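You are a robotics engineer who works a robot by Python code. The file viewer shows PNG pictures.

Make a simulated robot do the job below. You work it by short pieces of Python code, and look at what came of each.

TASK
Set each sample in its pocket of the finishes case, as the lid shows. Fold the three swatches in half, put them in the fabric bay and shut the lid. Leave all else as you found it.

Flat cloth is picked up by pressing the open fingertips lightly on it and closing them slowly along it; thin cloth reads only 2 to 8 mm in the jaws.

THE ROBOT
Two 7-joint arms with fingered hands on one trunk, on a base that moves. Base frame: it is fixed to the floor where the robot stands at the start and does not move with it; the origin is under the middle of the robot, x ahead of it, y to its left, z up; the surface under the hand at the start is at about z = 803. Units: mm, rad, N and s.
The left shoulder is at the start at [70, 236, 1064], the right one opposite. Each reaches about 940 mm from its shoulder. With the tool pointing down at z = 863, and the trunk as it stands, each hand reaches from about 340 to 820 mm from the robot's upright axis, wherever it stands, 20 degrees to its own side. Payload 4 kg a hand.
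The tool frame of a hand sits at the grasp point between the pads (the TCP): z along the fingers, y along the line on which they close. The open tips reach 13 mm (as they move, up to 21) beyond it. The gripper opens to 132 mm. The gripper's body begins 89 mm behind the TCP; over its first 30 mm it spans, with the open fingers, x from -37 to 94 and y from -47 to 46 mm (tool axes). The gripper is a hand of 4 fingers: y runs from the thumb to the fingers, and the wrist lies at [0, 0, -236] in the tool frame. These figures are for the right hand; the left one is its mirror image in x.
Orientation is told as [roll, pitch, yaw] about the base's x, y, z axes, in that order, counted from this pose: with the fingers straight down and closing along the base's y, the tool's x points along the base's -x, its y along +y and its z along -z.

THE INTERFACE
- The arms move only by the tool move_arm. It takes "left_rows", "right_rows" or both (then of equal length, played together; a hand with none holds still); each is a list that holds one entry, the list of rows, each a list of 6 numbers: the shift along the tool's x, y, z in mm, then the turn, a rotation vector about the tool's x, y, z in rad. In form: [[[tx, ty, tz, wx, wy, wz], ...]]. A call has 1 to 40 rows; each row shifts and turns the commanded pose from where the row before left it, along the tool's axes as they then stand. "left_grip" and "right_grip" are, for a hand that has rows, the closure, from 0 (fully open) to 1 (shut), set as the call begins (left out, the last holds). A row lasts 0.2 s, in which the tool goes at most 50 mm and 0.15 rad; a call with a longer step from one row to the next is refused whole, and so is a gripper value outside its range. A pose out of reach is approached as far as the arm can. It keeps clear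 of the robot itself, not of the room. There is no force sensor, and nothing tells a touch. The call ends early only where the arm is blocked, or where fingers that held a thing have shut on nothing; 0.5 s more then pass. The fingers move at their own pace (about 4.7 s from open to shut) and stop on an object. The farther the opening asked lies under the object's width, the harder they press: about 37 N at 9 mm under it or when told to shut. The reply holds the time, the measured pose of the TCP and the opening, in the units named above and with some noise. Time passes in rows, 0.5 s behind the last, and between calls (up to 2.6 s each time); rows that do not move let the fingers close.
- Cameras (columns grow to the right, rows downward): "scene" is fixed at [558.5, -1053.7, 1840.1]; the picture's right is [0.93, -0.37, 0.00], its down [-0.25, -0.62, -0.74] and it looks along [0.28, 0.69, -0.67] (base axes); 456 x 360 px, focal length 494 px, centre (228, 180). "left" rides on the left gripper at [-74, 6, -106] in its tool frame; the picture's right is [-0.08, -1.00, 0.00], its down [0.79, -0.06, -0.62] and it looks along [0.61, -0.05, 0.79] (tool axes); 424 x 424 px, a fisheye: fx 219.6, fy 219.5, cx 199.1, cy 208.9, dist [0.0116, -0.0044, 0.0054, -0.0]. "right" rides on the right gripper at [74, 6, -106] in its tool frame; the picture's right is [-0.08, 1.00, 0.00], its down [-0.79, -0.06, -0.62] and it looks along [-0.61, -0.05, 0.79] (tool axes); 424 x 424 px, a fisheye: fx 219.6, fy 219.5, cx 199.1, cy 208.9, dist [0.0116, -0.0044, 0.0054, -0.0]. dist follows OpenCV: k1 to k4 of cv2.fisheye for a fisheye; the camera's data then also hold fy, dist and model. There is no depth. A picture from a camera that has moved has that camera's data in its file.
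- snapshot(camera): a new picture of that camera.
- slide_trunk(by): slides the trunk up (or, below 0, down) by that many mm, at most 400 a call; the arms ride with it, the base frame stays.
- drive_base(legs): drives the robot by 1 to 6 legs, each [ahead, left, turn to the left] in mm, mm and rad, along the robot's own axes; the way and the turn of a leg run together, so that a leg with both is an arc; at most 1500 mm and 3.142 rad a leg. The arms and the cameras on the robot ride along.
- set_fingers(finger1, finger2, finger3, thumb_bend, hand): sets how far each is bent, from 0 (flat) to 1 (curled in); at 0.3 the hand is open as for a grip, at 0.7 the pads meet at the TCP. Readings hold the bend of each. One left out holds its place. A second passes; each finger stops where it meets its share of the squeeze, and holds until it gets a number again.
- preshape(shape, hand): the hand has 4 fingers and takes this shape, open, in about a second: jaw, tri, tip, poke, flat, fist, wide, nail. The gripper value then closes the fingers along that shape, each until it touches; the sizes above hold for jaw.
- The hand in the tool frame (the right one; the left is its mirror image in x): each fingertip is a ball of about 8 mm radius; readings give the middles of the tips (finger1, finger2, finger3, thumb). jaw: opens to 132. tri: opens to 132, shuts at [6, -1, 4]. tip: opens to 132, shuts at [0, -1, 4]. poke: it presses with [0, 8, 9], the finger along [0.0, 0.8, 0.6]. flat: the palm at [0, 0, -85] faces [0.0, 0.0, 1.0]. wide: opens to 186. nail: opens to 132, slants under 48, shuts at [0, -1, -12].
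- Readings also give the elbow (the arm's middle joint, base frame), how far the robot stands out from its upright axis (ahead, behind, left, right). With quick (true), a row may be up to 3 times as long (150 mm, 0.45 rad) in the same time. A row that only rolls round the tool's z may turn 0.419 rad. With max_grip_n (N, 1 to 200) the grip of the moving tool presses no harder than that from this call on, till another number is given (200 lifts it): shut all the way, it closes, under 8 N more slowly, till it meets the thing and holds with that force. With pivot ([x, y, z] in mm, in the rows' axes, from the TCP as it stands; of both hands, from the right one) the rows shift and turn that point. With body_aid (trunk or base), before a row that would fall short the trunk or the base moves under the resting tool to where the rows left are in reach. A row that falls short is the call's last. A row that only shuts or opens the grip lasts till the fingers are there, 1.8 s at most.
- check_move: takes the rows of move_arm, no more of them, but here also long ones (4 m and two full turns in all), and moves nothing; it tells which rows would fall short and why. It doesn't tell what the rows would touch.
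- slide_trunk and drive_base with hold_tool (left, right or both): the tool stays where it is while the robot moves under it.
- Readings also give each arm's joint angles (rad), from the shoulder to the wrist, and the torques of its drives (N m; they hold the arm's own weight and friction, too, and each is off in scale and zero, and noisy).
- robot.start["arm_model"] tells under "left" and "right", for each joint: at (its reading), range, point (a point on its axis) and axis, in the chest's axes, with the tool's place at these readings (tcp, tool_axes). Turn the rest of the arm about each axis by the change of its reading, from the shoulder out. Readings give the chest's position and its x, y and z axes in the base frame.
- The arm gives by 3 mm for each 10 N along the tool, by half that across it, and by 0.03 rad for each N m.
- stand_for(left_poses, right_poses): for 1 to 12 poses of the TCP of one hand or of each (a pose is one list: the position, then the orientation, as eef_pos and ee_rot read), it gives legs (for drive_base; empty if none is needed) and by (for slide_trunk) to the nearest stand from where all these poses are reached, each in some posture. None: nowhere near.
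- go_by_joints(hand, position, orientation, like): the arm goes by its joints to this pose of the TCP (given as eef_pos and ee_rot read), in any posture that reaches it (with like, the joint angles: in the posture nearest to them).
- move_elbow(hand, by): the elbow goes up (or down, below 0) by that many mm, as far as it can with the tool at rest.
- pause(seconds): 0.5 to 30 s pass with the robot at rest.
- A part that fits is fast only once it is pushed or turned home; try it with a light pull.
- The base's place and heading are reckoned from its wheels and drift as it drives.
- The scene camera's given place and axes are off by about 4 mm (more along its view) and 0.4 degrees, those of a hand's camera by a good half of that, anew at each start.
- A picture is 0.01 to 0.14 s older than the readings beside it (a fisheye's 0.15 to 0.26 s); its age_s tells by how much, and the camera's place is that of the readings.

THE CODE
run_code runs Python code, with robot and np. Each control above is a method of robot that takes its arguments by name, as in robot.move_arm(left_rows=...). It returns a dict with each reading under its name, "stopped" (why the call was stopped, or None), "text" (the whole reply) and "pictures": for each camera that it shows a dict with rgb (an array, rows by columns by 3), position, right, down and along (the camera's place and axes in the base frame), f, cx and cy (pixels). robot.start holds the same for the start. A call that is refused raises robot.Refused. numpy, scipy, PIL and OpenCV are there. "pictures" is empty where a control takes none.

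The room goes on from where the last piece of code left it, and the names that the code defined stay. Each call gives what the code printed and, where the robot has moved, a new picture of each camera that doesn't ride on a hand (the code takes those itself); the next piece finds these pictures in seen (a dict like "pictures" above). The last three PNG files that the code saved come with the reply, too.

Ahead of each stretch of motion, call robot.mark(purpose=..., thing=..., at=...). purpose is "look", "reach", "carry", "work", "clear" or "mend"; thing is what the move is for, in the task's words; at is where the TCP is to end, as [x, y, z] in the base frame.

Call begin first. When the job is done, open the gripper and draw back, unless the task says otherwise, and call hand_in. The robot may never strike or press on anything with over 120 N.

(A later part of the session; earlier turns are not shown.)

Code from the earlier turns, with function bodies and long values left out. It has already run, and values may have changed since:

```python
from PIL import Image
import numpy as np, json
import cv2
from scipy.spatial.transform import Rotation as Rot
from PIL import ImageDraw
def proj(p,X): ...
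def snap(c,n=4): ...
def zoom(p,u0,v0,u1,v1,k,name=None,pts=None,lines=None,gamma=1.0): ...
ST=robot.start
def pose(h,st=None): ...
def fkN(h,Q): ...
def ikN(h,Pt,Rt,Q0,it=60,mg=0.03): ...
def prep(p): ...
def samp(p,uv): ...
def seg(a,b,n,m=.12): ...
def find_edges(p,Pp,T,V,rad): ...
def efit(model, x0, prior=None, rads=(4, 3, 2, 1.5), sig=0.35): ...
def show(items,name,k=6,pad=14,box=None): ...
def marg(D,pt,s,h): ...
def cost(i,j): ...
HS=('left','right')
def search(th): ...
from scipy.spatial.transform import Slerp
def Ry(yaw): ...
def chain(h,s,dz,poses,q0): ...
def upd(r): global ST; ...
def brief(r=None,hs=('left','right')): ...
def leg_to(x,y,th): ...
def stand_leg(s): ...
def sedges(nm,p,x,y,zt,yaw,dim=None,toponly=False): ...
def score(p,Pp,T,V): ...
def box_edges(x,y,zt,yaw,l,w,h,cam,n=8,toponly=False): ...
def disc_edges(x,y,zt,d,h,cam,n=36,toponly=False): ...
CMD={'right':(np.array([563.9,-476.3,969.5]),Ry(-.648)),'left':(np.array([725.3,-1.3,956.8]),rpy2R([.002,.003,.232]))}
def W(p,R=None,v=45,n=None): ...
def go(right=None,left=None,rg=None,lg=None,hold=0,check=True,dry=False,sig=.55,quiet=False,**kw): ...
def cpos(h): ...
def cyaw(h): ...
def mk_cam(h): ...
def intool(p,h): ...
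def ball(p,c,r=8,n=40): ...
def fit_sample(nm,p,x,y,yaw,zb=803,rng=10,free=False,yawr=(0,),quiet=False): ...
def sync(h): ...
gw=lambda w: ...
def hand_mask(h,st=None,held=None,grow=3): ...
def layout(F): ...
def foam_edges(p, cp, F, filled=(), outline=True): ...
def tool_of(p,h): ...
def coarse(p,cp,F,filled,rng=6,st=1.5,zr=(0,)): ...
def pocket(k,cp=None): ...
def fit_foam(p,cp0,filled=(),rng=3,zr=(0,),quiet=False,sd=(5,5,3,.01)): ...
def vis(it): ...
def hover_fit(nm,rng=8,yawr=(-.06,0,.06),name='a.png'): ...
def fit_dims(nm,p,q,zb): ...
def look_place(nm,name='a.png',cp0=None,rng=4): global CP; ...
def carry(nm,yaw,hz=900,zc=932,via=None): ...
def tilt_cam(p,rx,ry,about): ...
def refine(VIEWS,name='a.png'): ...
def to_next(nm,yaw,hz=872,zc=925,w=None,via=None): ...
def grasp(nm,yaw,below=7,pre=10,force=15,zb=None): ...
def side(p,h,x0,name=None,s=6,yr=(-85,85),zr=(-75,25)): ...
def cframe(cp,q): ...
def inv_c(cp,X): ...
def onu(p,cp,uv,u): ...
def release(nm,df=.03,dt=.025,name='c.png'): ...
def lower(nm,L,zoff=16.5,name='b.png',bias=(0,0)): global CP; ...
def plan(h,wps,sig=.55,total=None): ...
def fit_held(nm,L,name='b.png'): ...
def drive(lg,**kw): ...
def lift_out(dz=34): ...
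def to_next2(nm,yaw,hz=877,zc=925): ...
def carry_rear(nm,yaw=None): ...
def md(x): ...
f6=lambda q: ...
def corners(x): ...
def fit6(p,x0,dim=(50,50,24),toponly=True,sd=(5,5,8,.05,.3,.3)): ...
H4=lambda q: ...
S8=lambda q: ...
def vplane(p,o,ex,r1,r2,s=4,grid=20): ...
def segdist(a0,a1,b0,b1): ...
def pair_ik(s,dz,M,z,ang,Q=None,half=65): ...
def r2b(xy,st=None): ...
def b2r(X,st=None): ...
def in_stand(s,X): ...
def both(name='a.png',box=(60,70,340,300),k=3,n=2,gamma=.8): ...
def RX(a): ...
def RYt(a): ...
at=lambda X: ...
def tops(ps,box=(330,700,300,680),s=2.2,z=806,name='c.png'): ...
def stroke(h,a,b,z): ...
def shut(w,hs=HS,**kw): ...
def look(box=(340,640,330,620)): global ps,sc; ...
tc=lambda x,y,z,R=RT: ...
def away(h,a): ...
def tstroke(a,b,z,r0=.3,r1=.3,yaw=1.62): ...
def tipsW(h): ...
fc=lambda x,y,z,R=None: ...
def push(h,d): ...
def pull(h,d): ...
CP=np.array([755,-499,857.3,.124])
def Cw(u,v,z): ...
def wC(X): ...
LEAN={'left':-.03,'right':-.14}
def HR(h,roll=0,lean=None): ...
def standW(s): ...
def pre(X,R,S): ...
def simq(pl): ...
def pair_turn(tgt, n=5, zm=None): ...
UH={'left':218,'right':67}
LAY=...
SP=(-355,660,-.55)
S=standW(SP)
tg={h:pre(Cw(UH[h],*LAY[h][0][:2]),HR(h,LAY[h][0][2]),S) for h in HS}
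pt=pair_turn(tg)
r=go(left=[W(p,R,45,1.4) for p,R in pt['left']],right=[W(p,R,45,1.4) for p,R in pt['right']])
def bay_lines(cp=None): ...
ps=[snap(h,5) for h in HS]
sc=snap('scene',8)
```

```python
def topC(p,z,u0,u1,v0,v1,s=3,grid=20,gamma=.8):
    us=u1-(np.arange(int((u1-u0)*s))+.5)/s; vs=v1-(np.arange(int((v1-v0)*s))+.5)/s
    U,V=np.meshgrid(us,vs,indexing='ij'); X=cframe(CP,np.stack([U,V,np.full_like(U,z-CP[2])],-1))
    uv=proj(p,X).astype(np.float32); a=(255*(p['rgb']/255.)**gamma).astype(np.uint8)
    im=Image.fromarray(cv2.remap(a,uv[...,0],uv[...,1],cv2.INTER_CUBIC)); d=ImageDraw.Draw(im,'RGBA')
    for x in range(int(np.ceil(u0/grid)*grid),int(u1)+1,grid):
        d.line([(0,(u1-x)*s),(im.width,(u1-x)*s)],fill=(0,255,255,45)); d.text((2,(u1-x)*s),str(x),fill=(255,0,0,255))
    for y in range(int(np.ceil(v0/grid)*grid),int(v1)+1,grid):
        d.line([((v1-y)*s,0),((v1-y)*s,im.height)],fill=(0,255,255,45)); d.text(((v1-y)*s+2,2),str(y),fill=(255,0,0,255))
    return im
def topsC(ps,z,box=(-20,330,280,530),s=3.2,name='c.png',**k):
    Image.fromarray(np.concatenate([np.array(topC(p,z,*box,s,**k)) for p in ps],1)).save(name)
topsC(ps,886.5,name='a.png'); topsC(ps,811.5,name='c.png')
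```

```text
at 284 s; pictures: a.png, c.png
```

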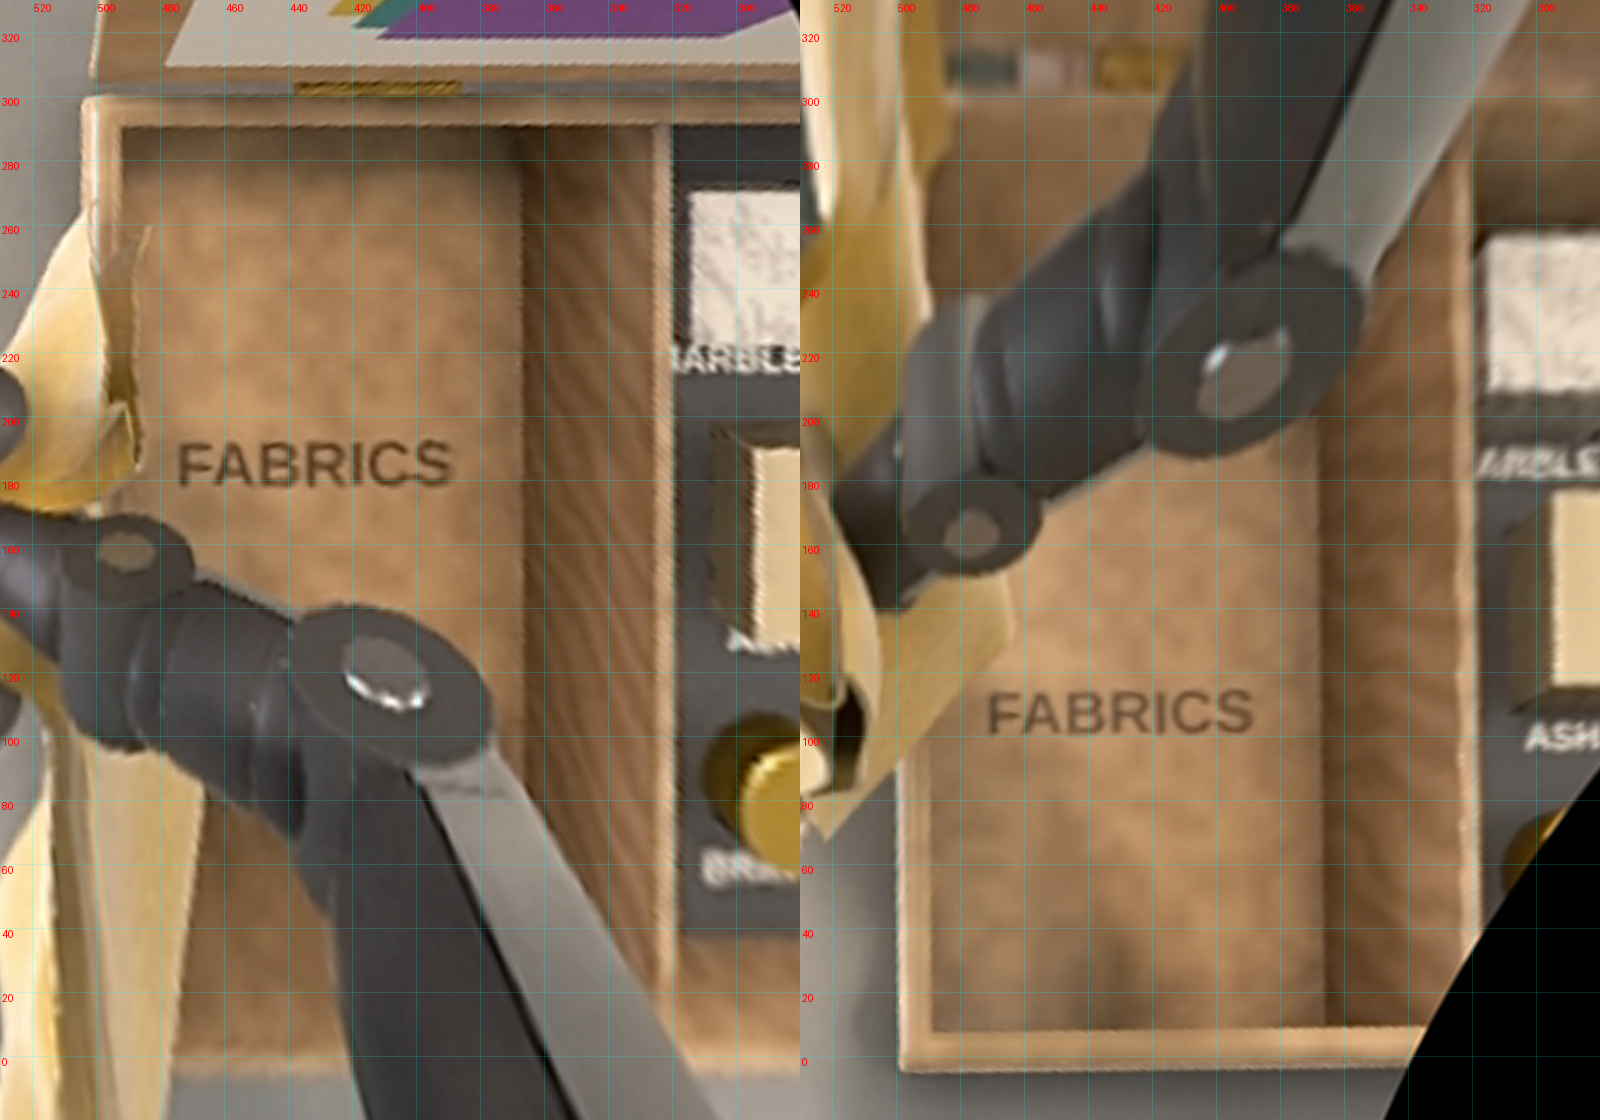

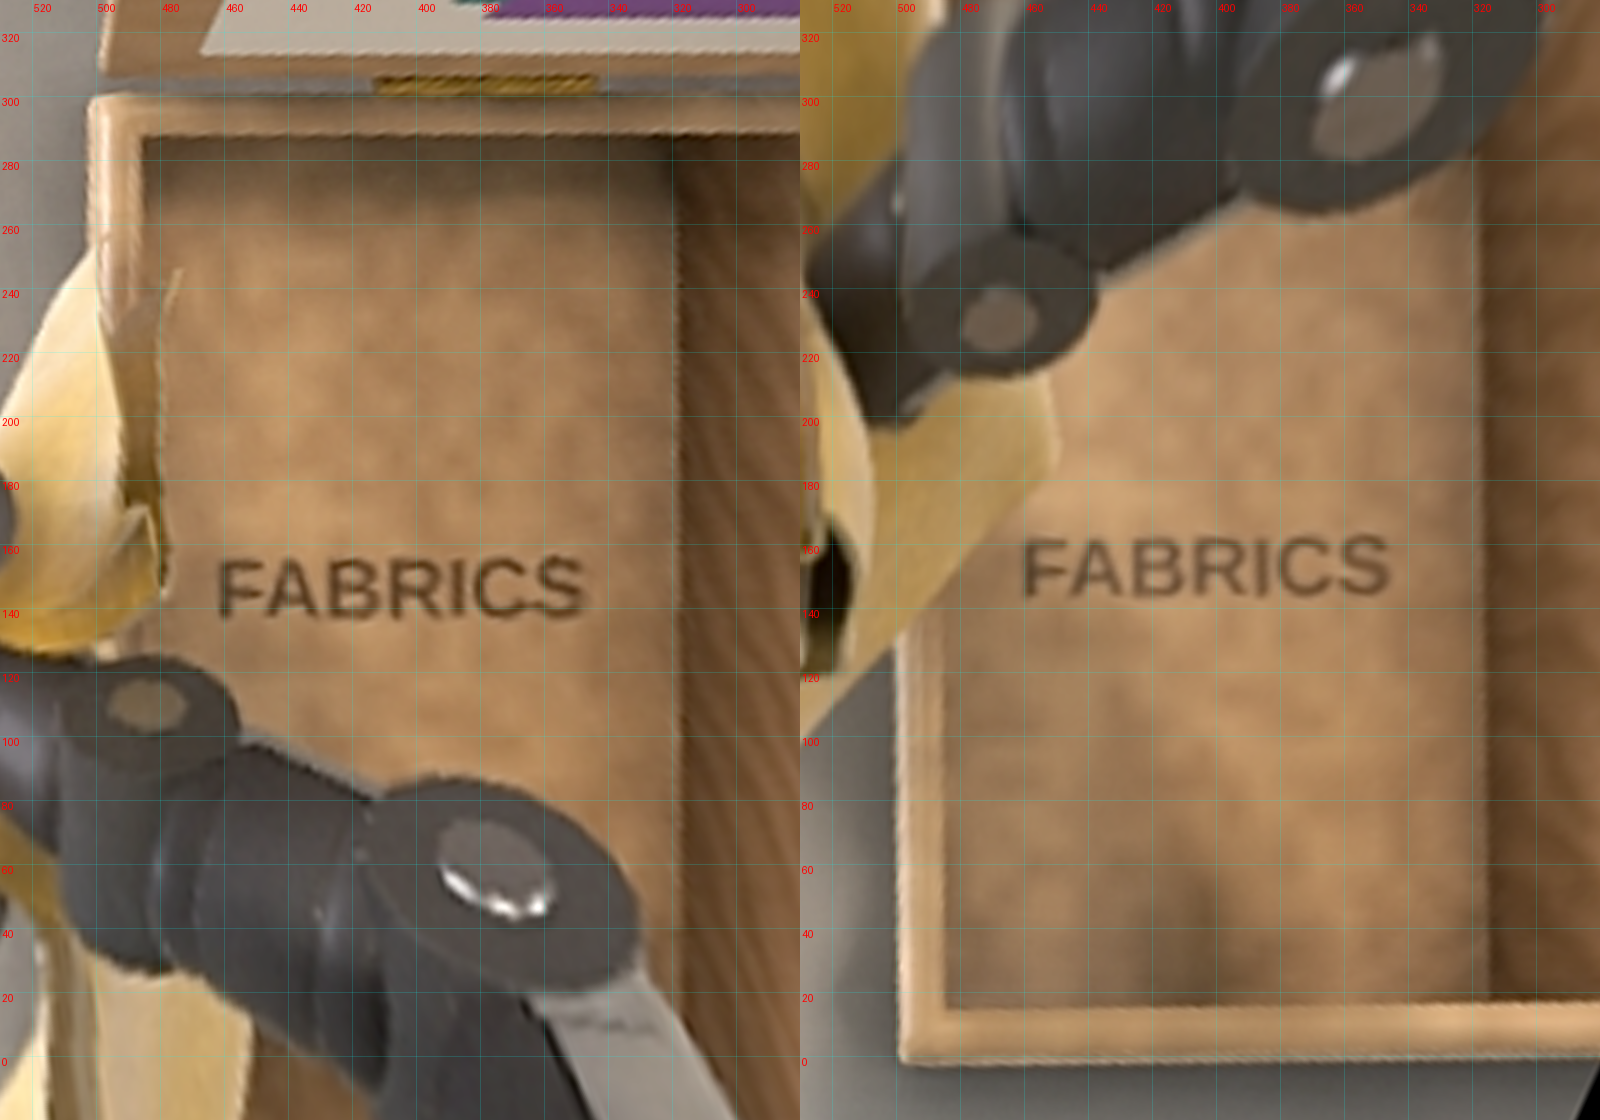

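```python
UH={'left':216,'right':64}
LAY={'left':[(484,992,-.2),(481,940,-.33),(478,909,-.35),(442,880,-.25),(408,850,-.12),(384,836,0)],
     'right':[(478,980,-.2),(472,928,-.33),(465,897,-.35),(436,872,-.25),(408,849,-.12),(386,838,0)]}
NS=[2.5,2.5,2.2,3,3,3]
wp={h:[W(Cw(UH[h],v,z),HR(h,ro),45,n) for (v,z,ro),n in zip(LAY[h],NS)] for h in HS}
robot.mark(purpose='carry',thing='yellow swatch',at=Cw(UH['right'],386,838).tolist())
r=go(left=wp['left'],right=wp['right'])
for h in HS: print(h,wC(pose(h)[0]),ST[h+'_width'])
def lookB(z=818):
    global ps,sc
    ps=[snap(h,5) for h in HS]
    Image.fromarray(np.concatenate([np.array(zoom(p,30,20,390,330,2,gamma=.85)) for p in ps],1)).save('b.png')
    topsC(ps,z,(-10,310,300,510),3.5)
    sc=snap('scene',8); zoom(sc,120,120,280,250,7,'a.png',gamma=.9)
```

```text
right rows 18 at [ 770.  -106.1  838.5] rot [0.005, -0.138, 0.122] err [-0.8  1.9  0.5] [ 0.005  0.003 -0.001] w 0.2 bend [0.68, 0.7, 0.75, 0.69] t 288.3
left rows 18 at [921.6 -89.7 836.4] rot [0.009, -0.028, 0.126] err [-0.2  1.5  0.4] [0.009 0.003 0.002] w 2.0 bend [0.73, 0.67, 0.72, 0.71] t 288.3
left [215.94405594 385.55183141 836.4       ] 2.0
right [ 63.47967154 388.02801613 838.5       ] 0.2
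at 288 s; pictures: scene
```

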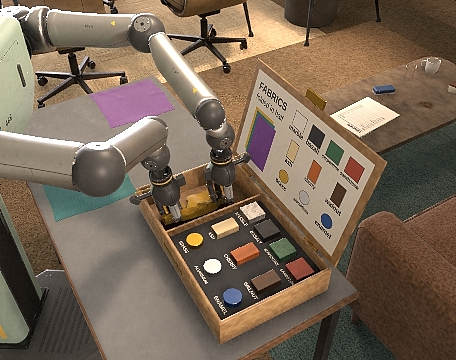

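```python
lookB()
```

```text
at 288 s; pictures: b.png, c.png, a.png
```

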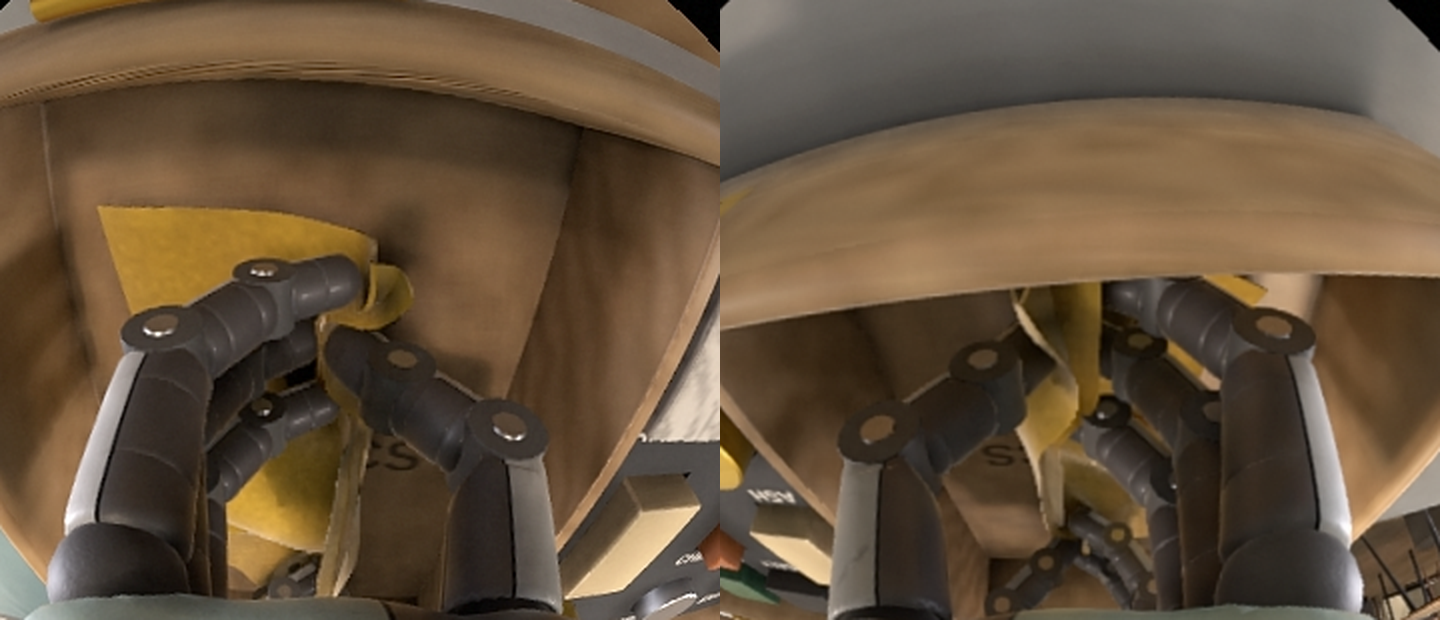

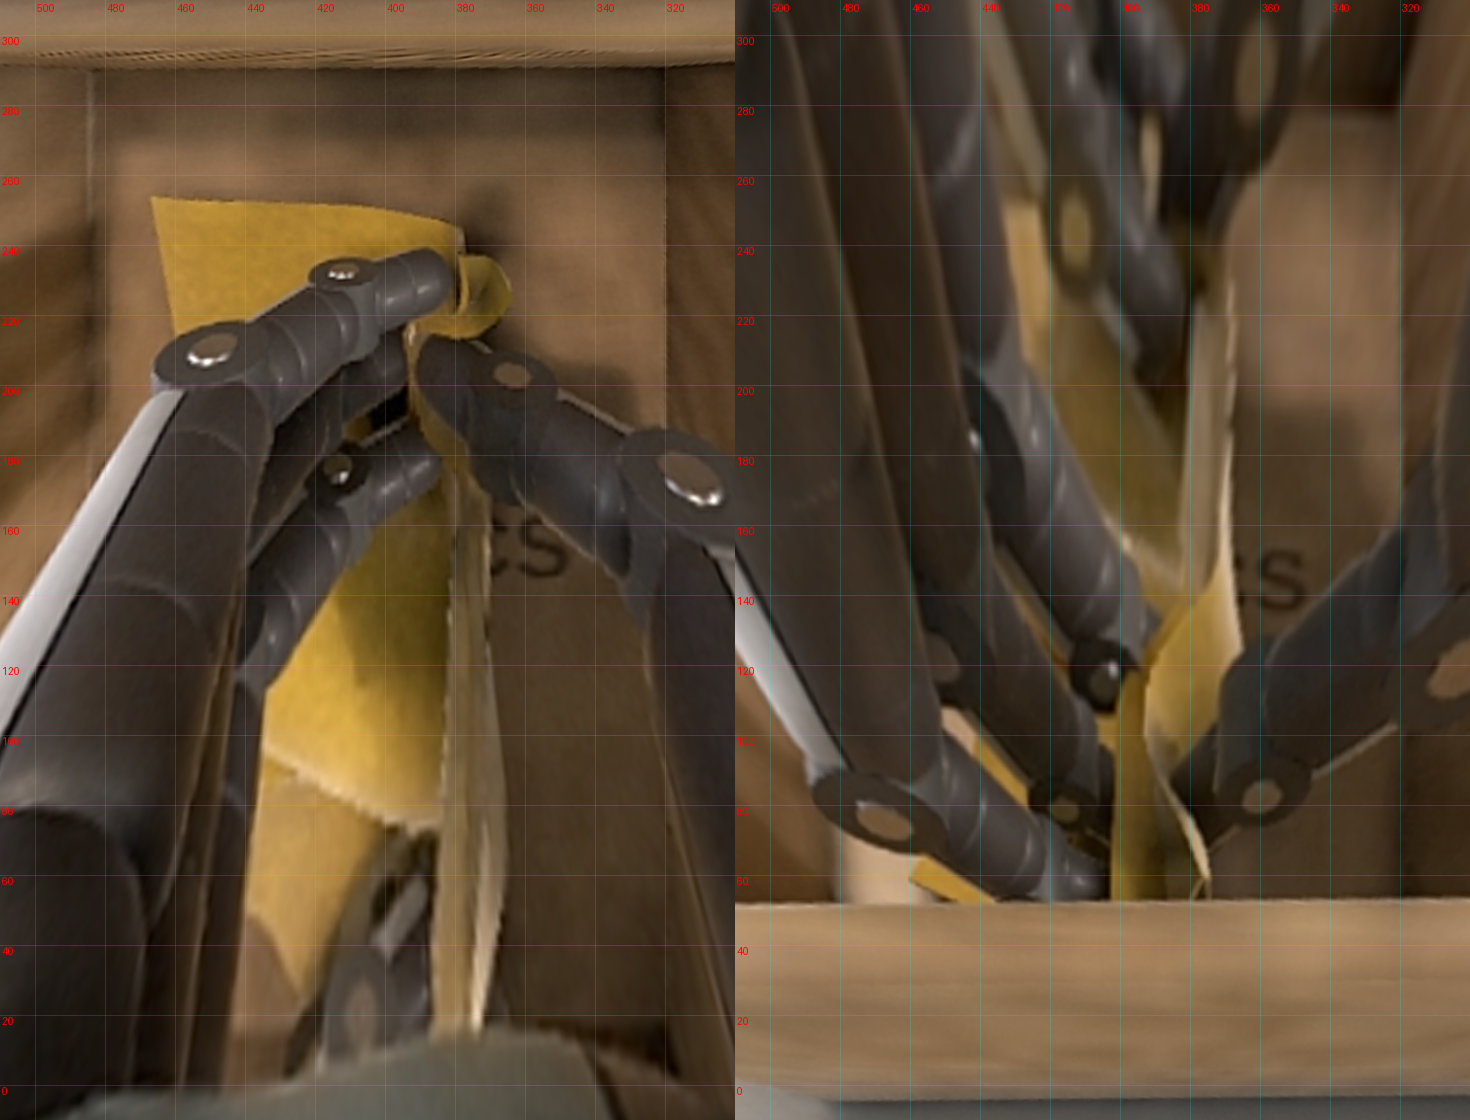

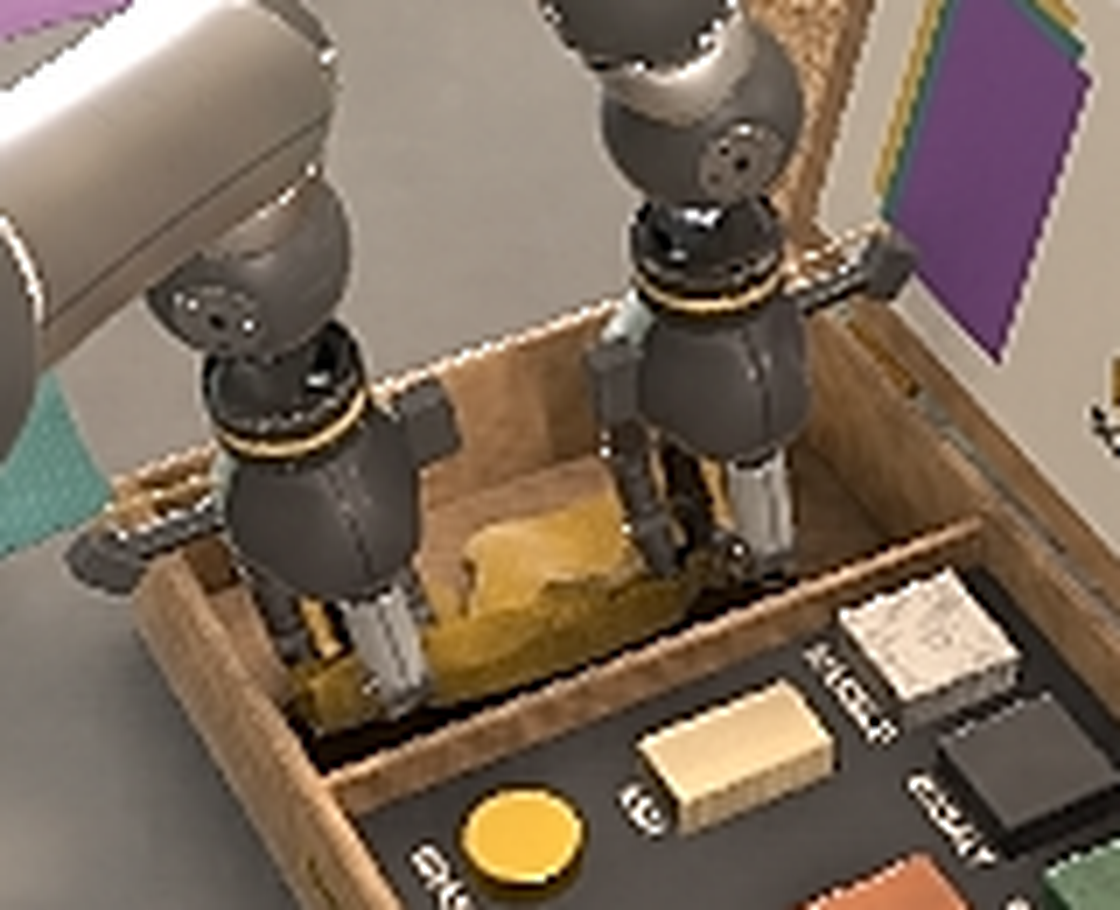

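```python
robot.mark(purpose='clear',thing='yellow swatch',at=Cw(64,395,960).tolist())
SW={'left':[(384,835,0,3.5),(378,838,.2,2),(369,843,.38,2),(367,870,.3,2),(385,960,0,3)],
    'right':[(386,837,0,3.5),(379,840,.2,2),(368,845,.38,2),(366,872,.3,2),(385,960,0,3)]}
wp={h:[W(Cw(UH[h],v,z),HR(h,ro),45,n) for v,z,ro,n in SW[h]] for h in HS}
r=go(left=wp['left'],right=wp['right'],lg=gw(16),rg=gw(16))
```

```text
right rows 14 at [ 770.8 -107.3  960.2] rot [0.0, -0.137, 0.124] err [-0.1  1.7  0.2] [-0.     0.003 -0.   ] w 16.0 bend [0.65, 0.65, 0.65, 0.65] t 292.3
left rows 14 at [922.5 -88.6 959.9] rot [-0.002, -0.028, 0.127] err [ 0.8  1.6 -0.1] [-0.002  0.002  0.003] w 15.8 bend [0.65, 0.65, 0.65, 0.65] t 292.3
at 292 s; pictures: scene
```

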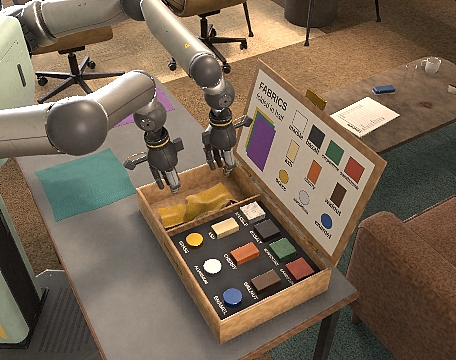

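```python
lookB()
```

```text
at 292 s; pictures: b.png, c.png, a.png
```

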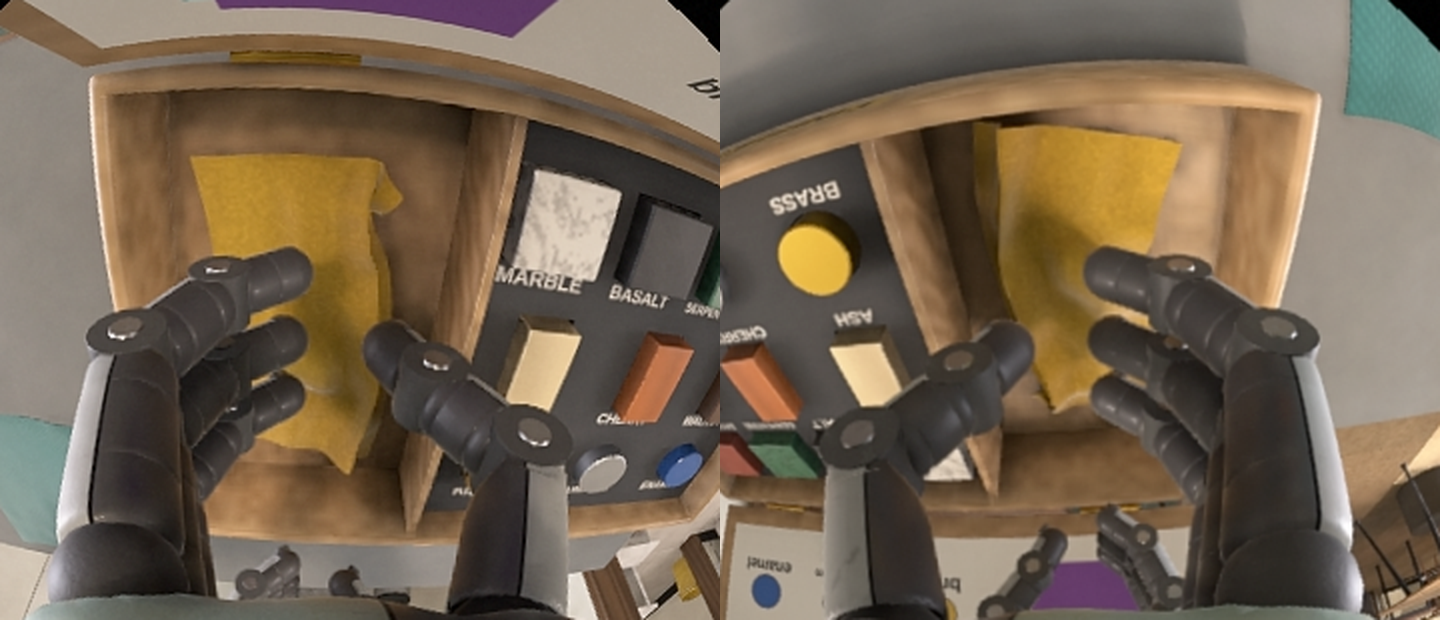

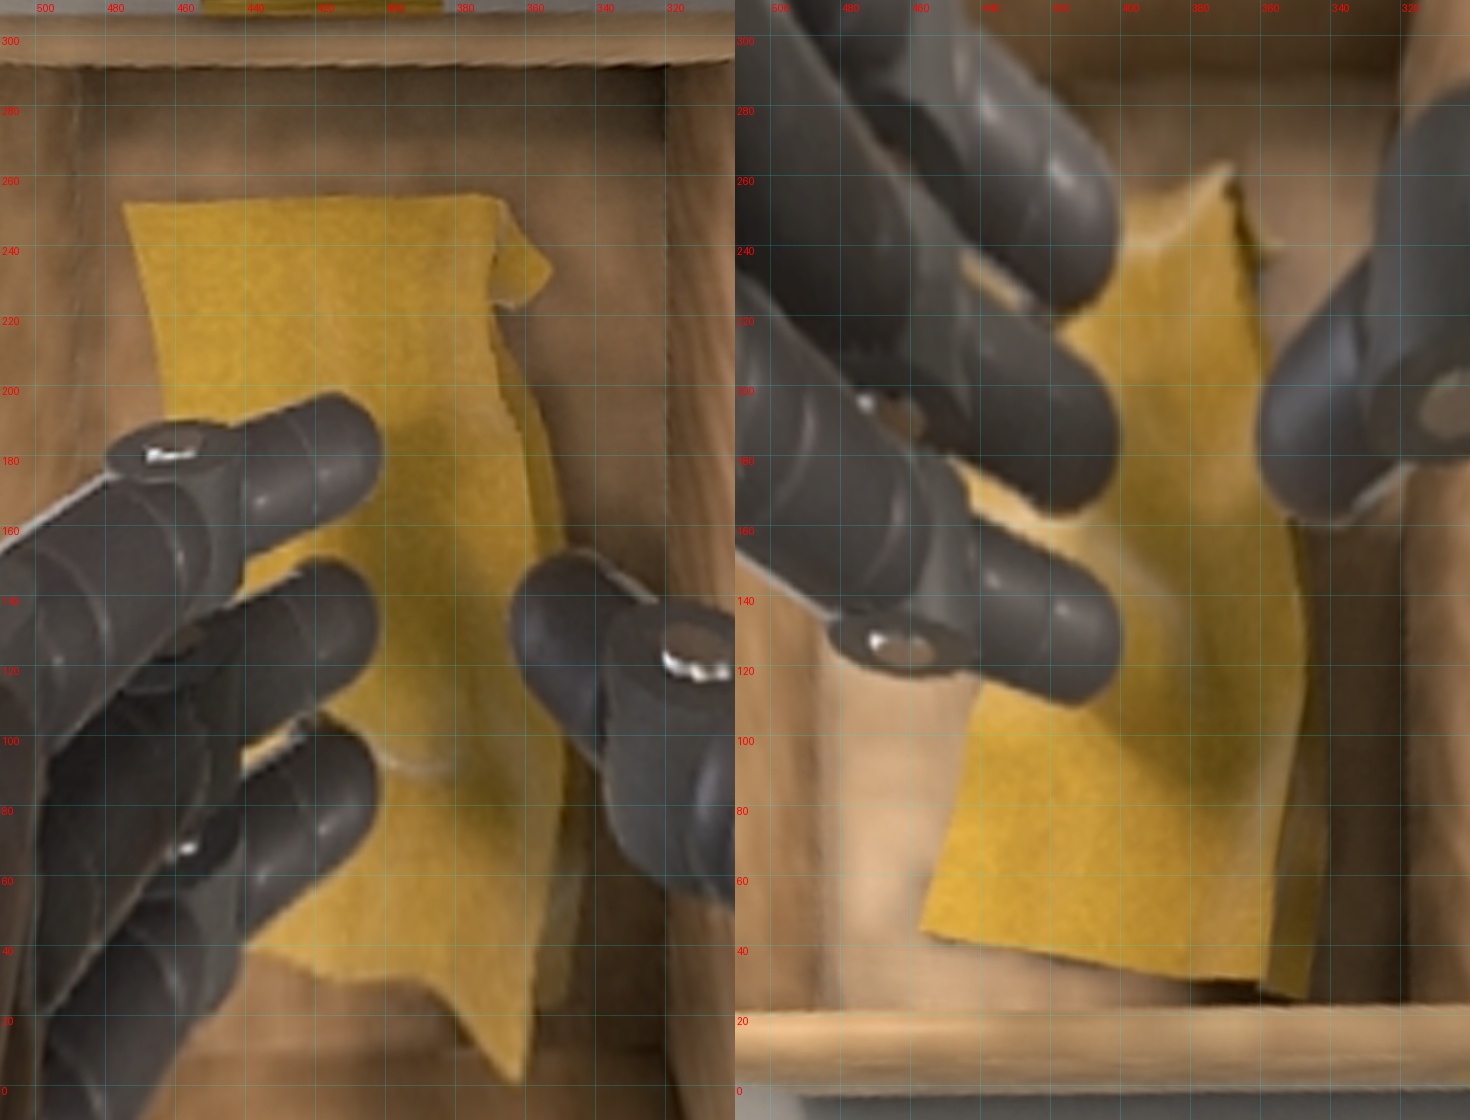

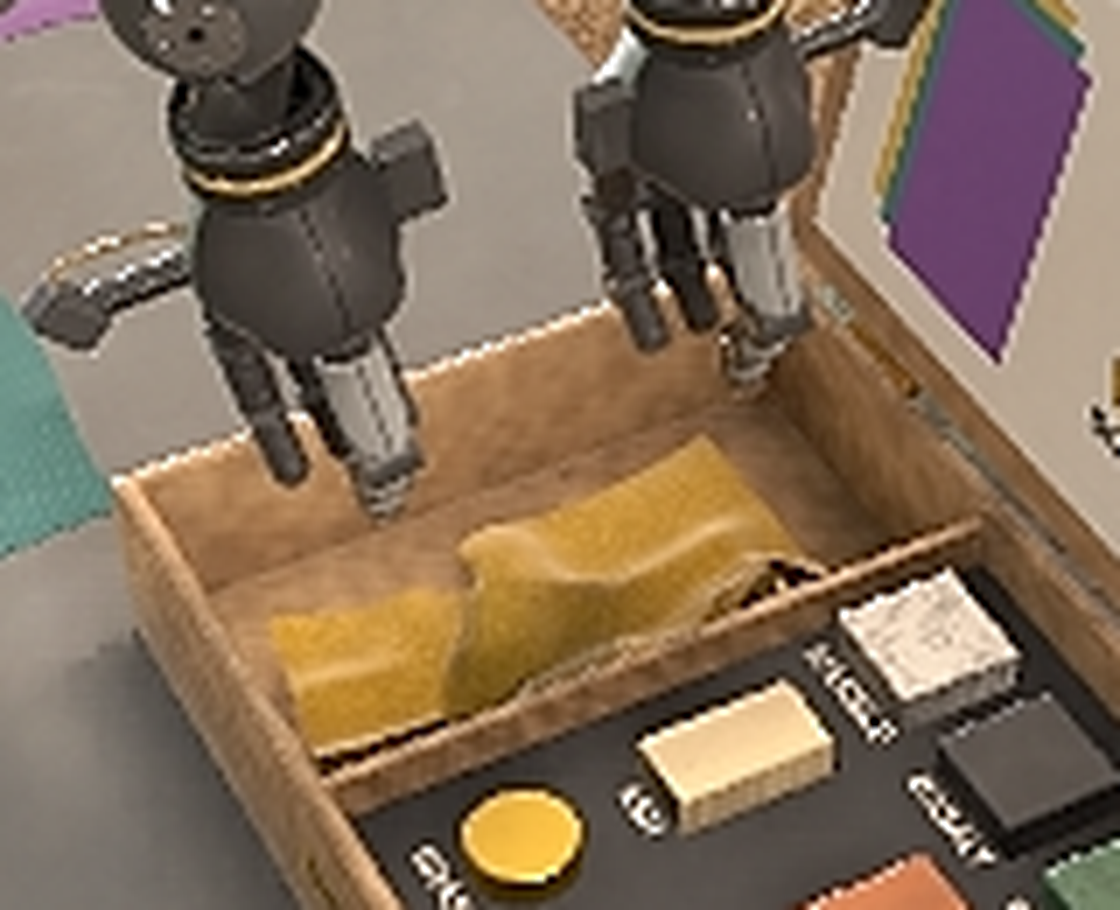

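```python
ps=[snap(h,12) for h in HS]
zoom(ps[0],110,85,245,265,7,'a.png',gamma=.8)
zoom(ps[1],145,70,275,235,7,'b.png',gamma=.8)
sc=snap('scene',16); zoom(sc,150,172,250,232,14,'c.png',gamma=.75)
```

```text
at 292 s; pictures: a.png, b.png, c.png
```

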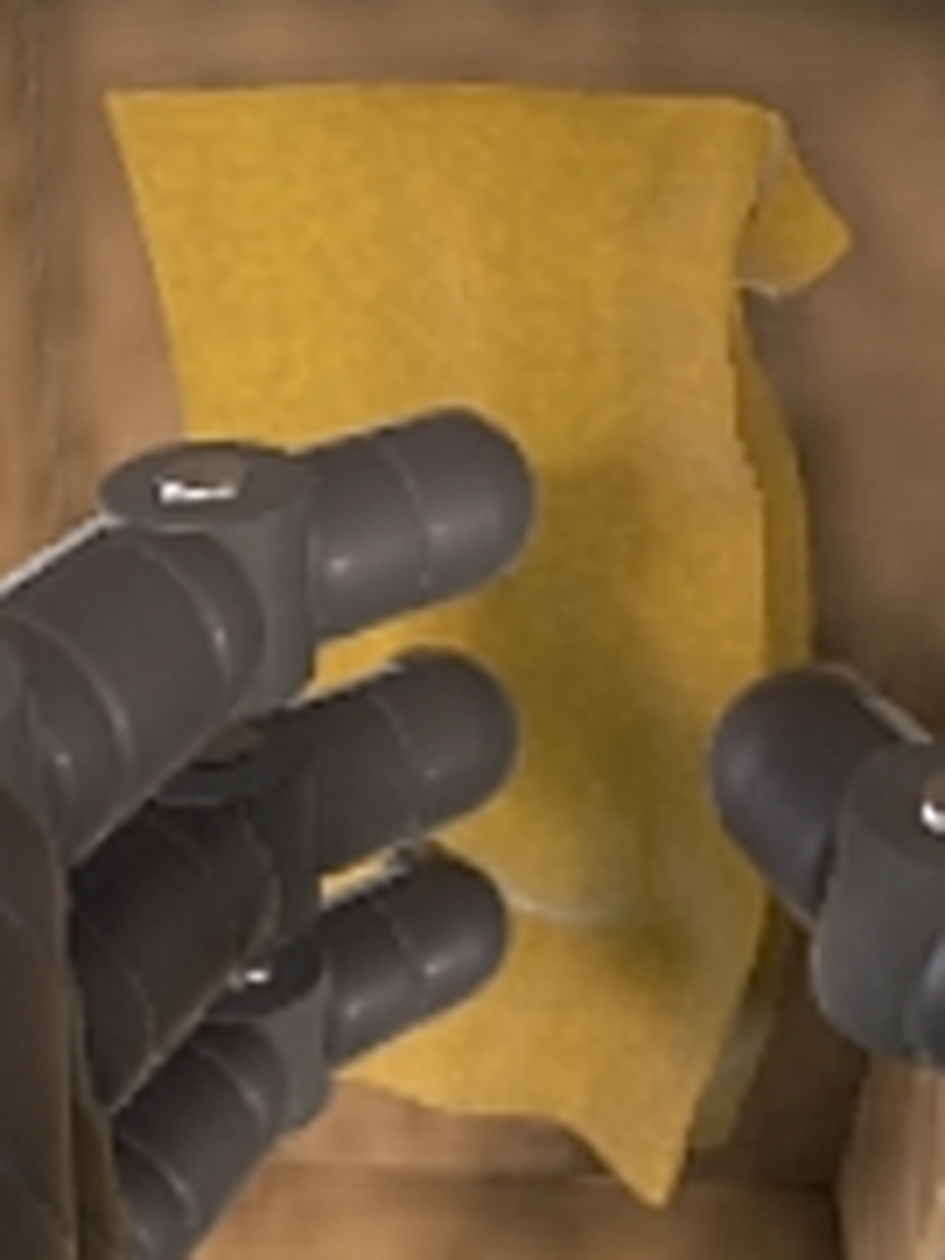

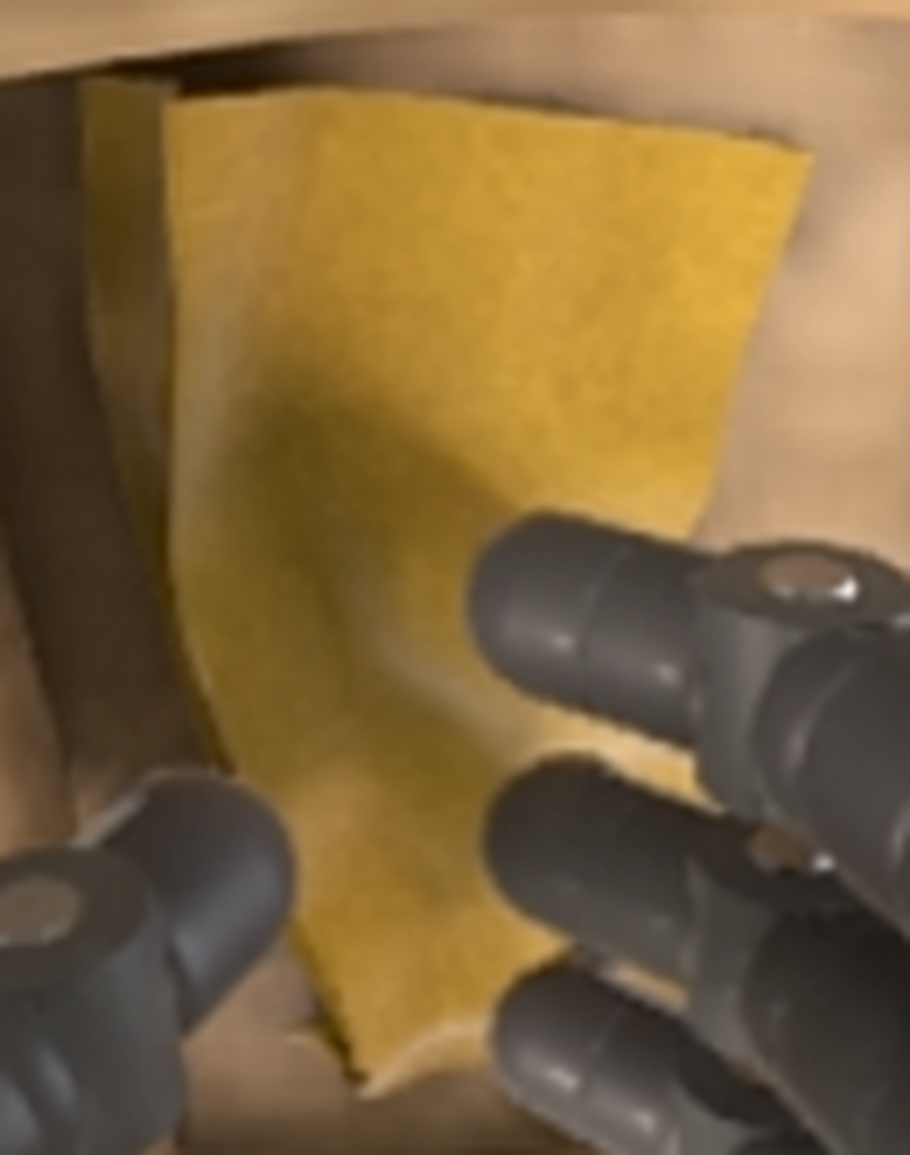

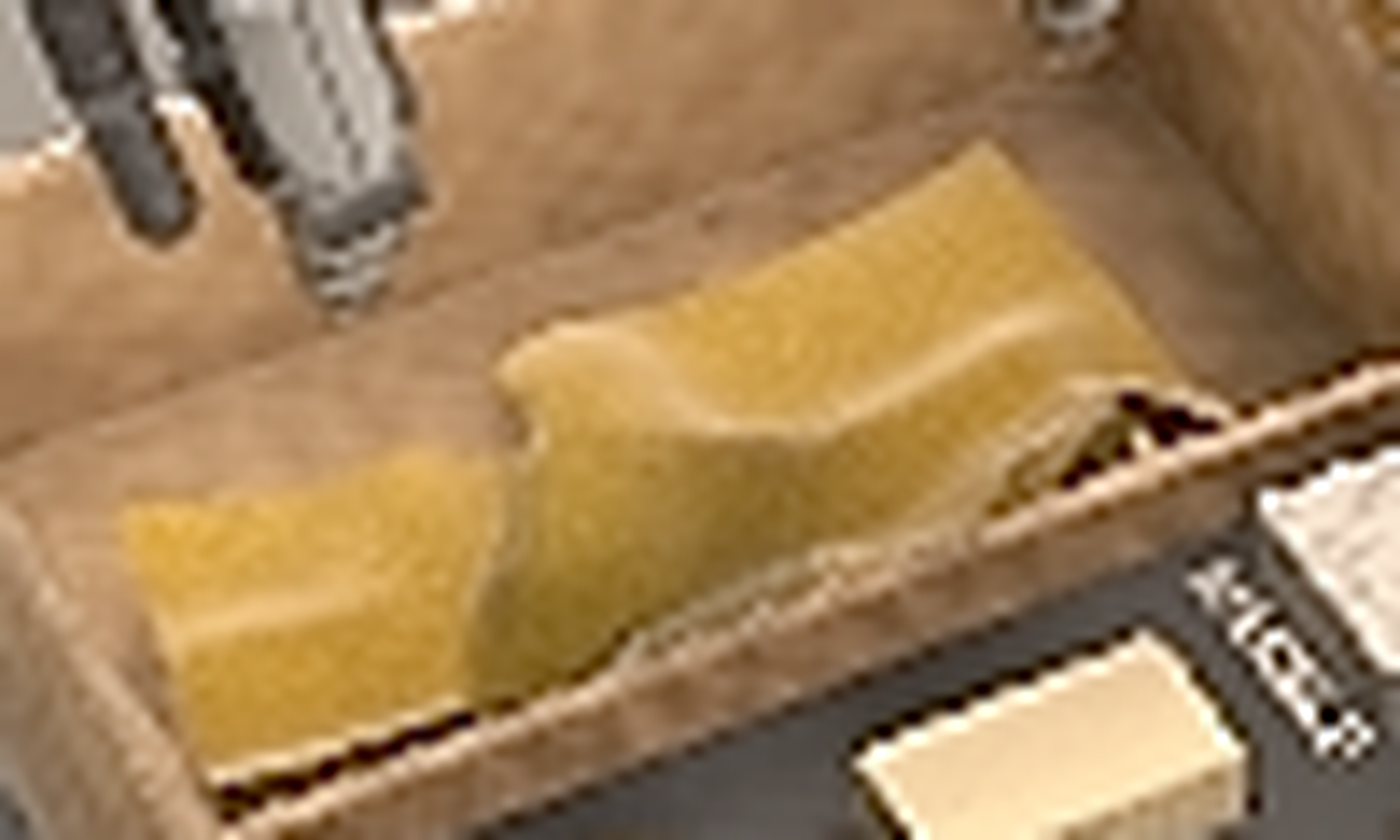

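```python
RS={'left':HR('left',.10,-.01),'right':HR('right',.10,-.13)}
TP={'left':np.array([0,16,5.]),'right':np.array([23,16,5.])}
def tipC(h,u,v,z): return Cw(u,v,z)-RS[h]@TP[h]
B0={'left':(197,428),'right':(64,422)}
wp={h:[W(tipC(h,*B0[h],895),RS[h],35),W(tipC(h,*B0[h],838),RS[h],28),W(tipC(h,*B0[h],821),RS[h],6)] for h in HS}
pl={h:plan(h,wp[h],.55,10) for h in HS}; print([round(x[0]) for x in simq(pl)])
robot.mark(purpose='work',thing='yellow swatch',at=tipC('left',216,428,821).tolist())
r=go(left=wp['left'],right=wp['right'])
for h in HS: print(h,np.round(wC(tipsW(h)),1).tolist())
sc=snap('scene',8); zoom(sc,120,120,280,250,7,'a.png',gamma=.9)
```

```text
[151, 139, 126, 122, 122, 122, 122, 122, 122, 122]
right rows 9 at [789.2 -81.8 832.5] rot [-0.099, -0.126, 0.119] err [-0.8  3.1  2. ] [ 0.     0.004 -0.005] w 16.2 bend [0.66, 0.65, 0.65, 0.65] t 294.5
left rows 9 at [899.2 -62.7 831.5] rot [-0.094, -0.009, 0.129] err [-0.2  2.5  3.9] [0.006 0.002 0.005] w 16.4 bend [0.66, 0.66, 0.66, 0.65] t 294.5
left [[219.9, 429.7, 825.9], [196.9, 431.1, 824.8], [173.8, 429.1, 824.8], [197.4, 396.8, 829.5]]
right [[63.8, 424.4, 825.0], [86.7, 425.9, 826.0], [110.2, 424.7, 827.4], [86.2, 392.9, 831.5]]
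at 295 s; pictures: scene, a.png
```

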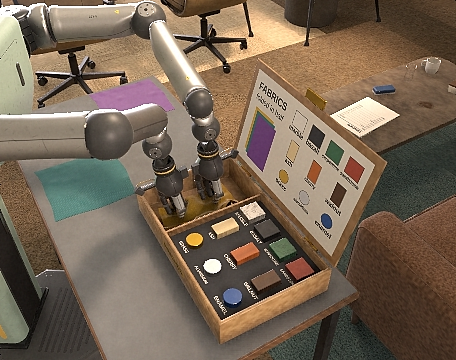

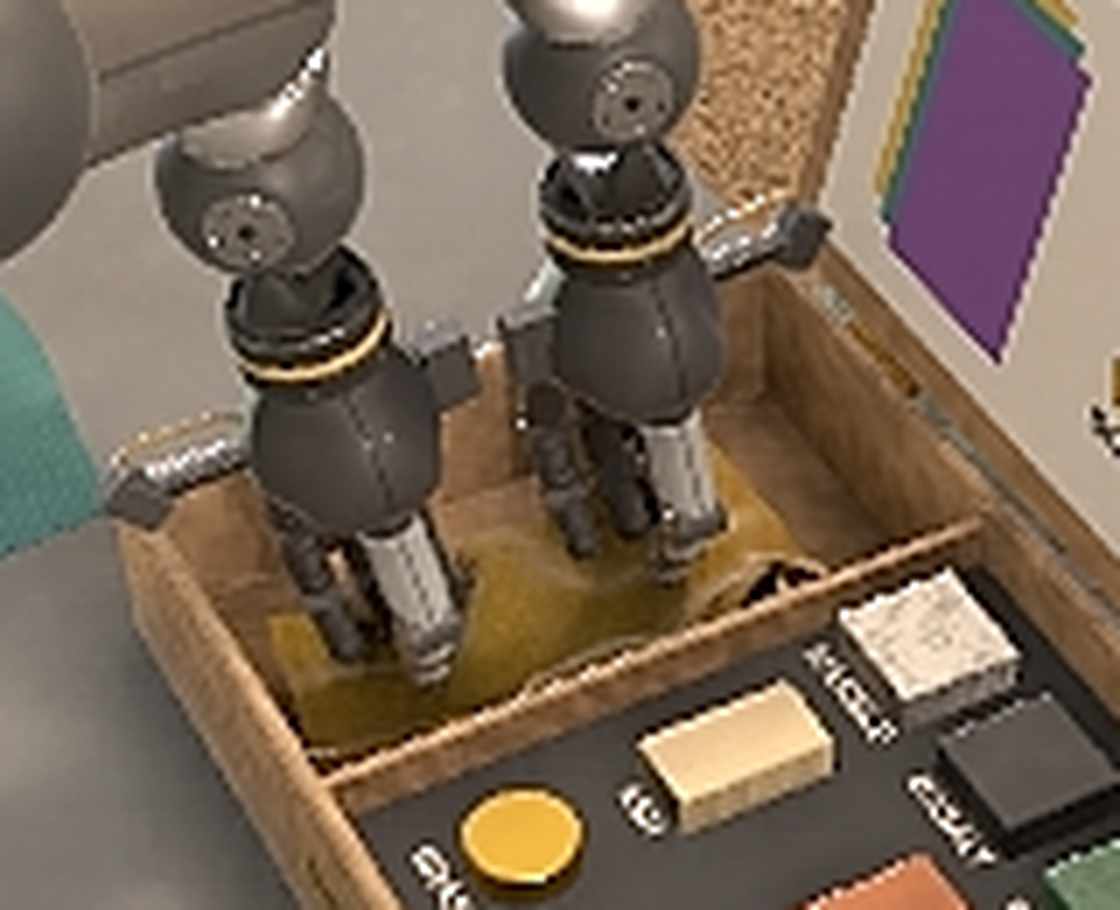

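```python
r=go(left=[W(tipC('left',197,428,820.8),None,5,1),W(tipC('left',219,428,820.8),None,4.5)],right=[W(tipC('right',64,422,819),None,5,1),W(tipC('right',46,422,819),None,3.7)])
for h in HS: print(h,np.round(wC(tipsW(h)),1).tolist())
sc=snap('scene',8); zoom(sc,120,120,280,250,7,'a.png',gamma=.9)
```

```text
right rows 8 at [774.4 -85.  833.1] rot [-0.098, -0.131, 0.115] err [2.3 2.1 4.6] [ 0.002 -0.001 -0.009] w 16.0 bend [0.66, 0.65, 0.65, 0.65] t 296.5
left rows 8 at [918.1 -62.6 831.7] rot [-0.096, -0.002, 0.129] err [-3.1 -0.1  4.3] [0.003 0.008 0.005] w 16.0 bend [0.65, 0.66, 0.65, 0.65] t 296.5
left [[238.5, 428.5, 825.3], [215.8, 427.7, 825.0], [192.8, 427.7, 825.2], [216.2, 394.6, 829.7]]
right [[48.3, 422.6, 823.3], [71.8, 424.7, 826.6], [95.2, 423.3, 828.2], [71.1, 391.5, 832.1]]
at 297 s; pictures: scene, a.png
```

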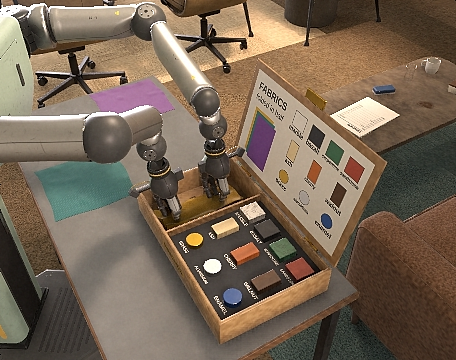

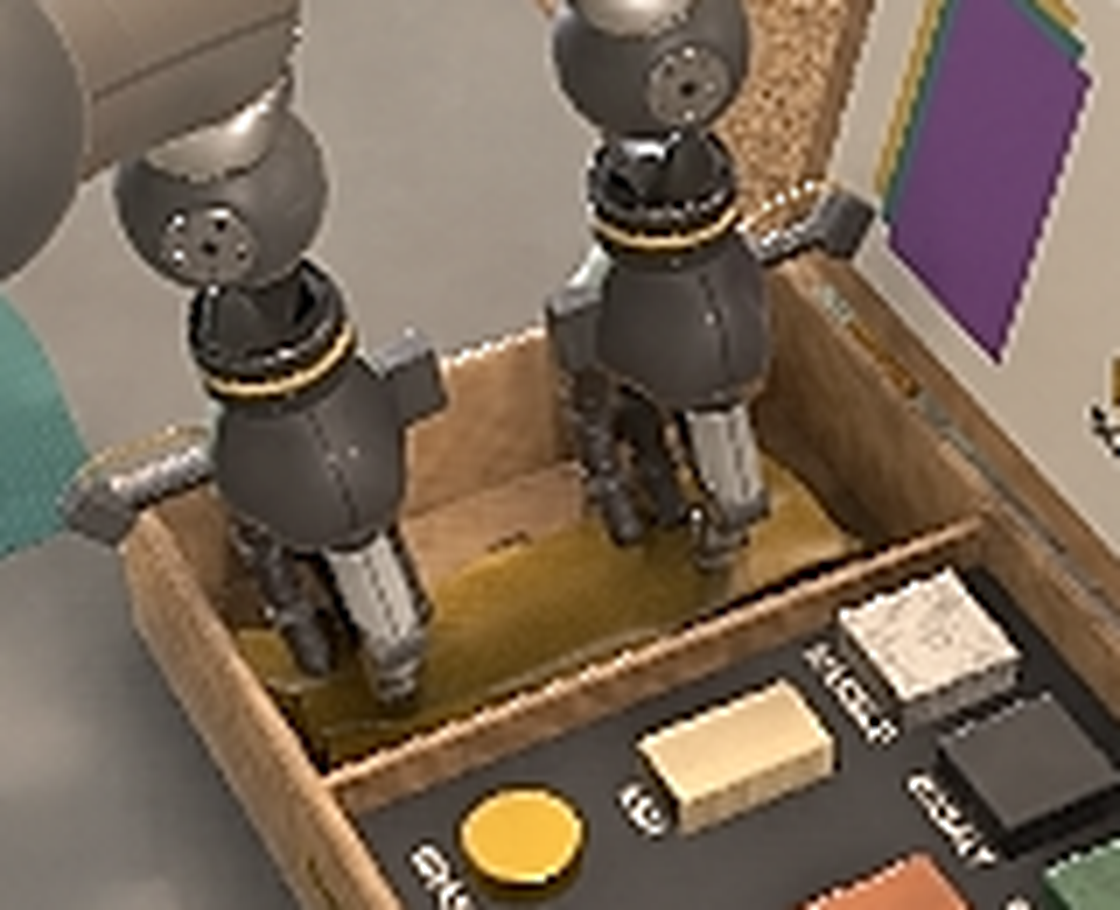

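```python
robot.mark(purpose='clear',thing='yellow swatch',at=Cw(58,480,965).tolist())
UH={'left':218,'right':58}
wp={h:[W(CMD[h][0]+[0,0,18],None,14),W(Cw(UH[h]-(6 if h=='left' else -8),420,915),HR(h,0,-.02),40),W(Cw(UH[h],480,965),HR(h,0,0),40)] for h in HS}
r=go(left=wp['left'],right=wp['right'])
```

```text
right rows 7 at [753.1 -12.4 965.6] rot [-0.002, 0.0, 0.117] err [-0.1  3.1  0.6] [-0.002 -0.    -0.007] w 16.0 bend [0.65, 0.65, 0.65, 0.65] t 298.4
left rows 7 at [912.2   7.  965. ] rot [0.0, 0.0, 0.131] err [0.2 2.7 0. ] [0.    0.    0.007] w 15.6 bend [0.65, 0.65, 0.65, 0.65] t 298.4
at 298 s; pictures: scene
```

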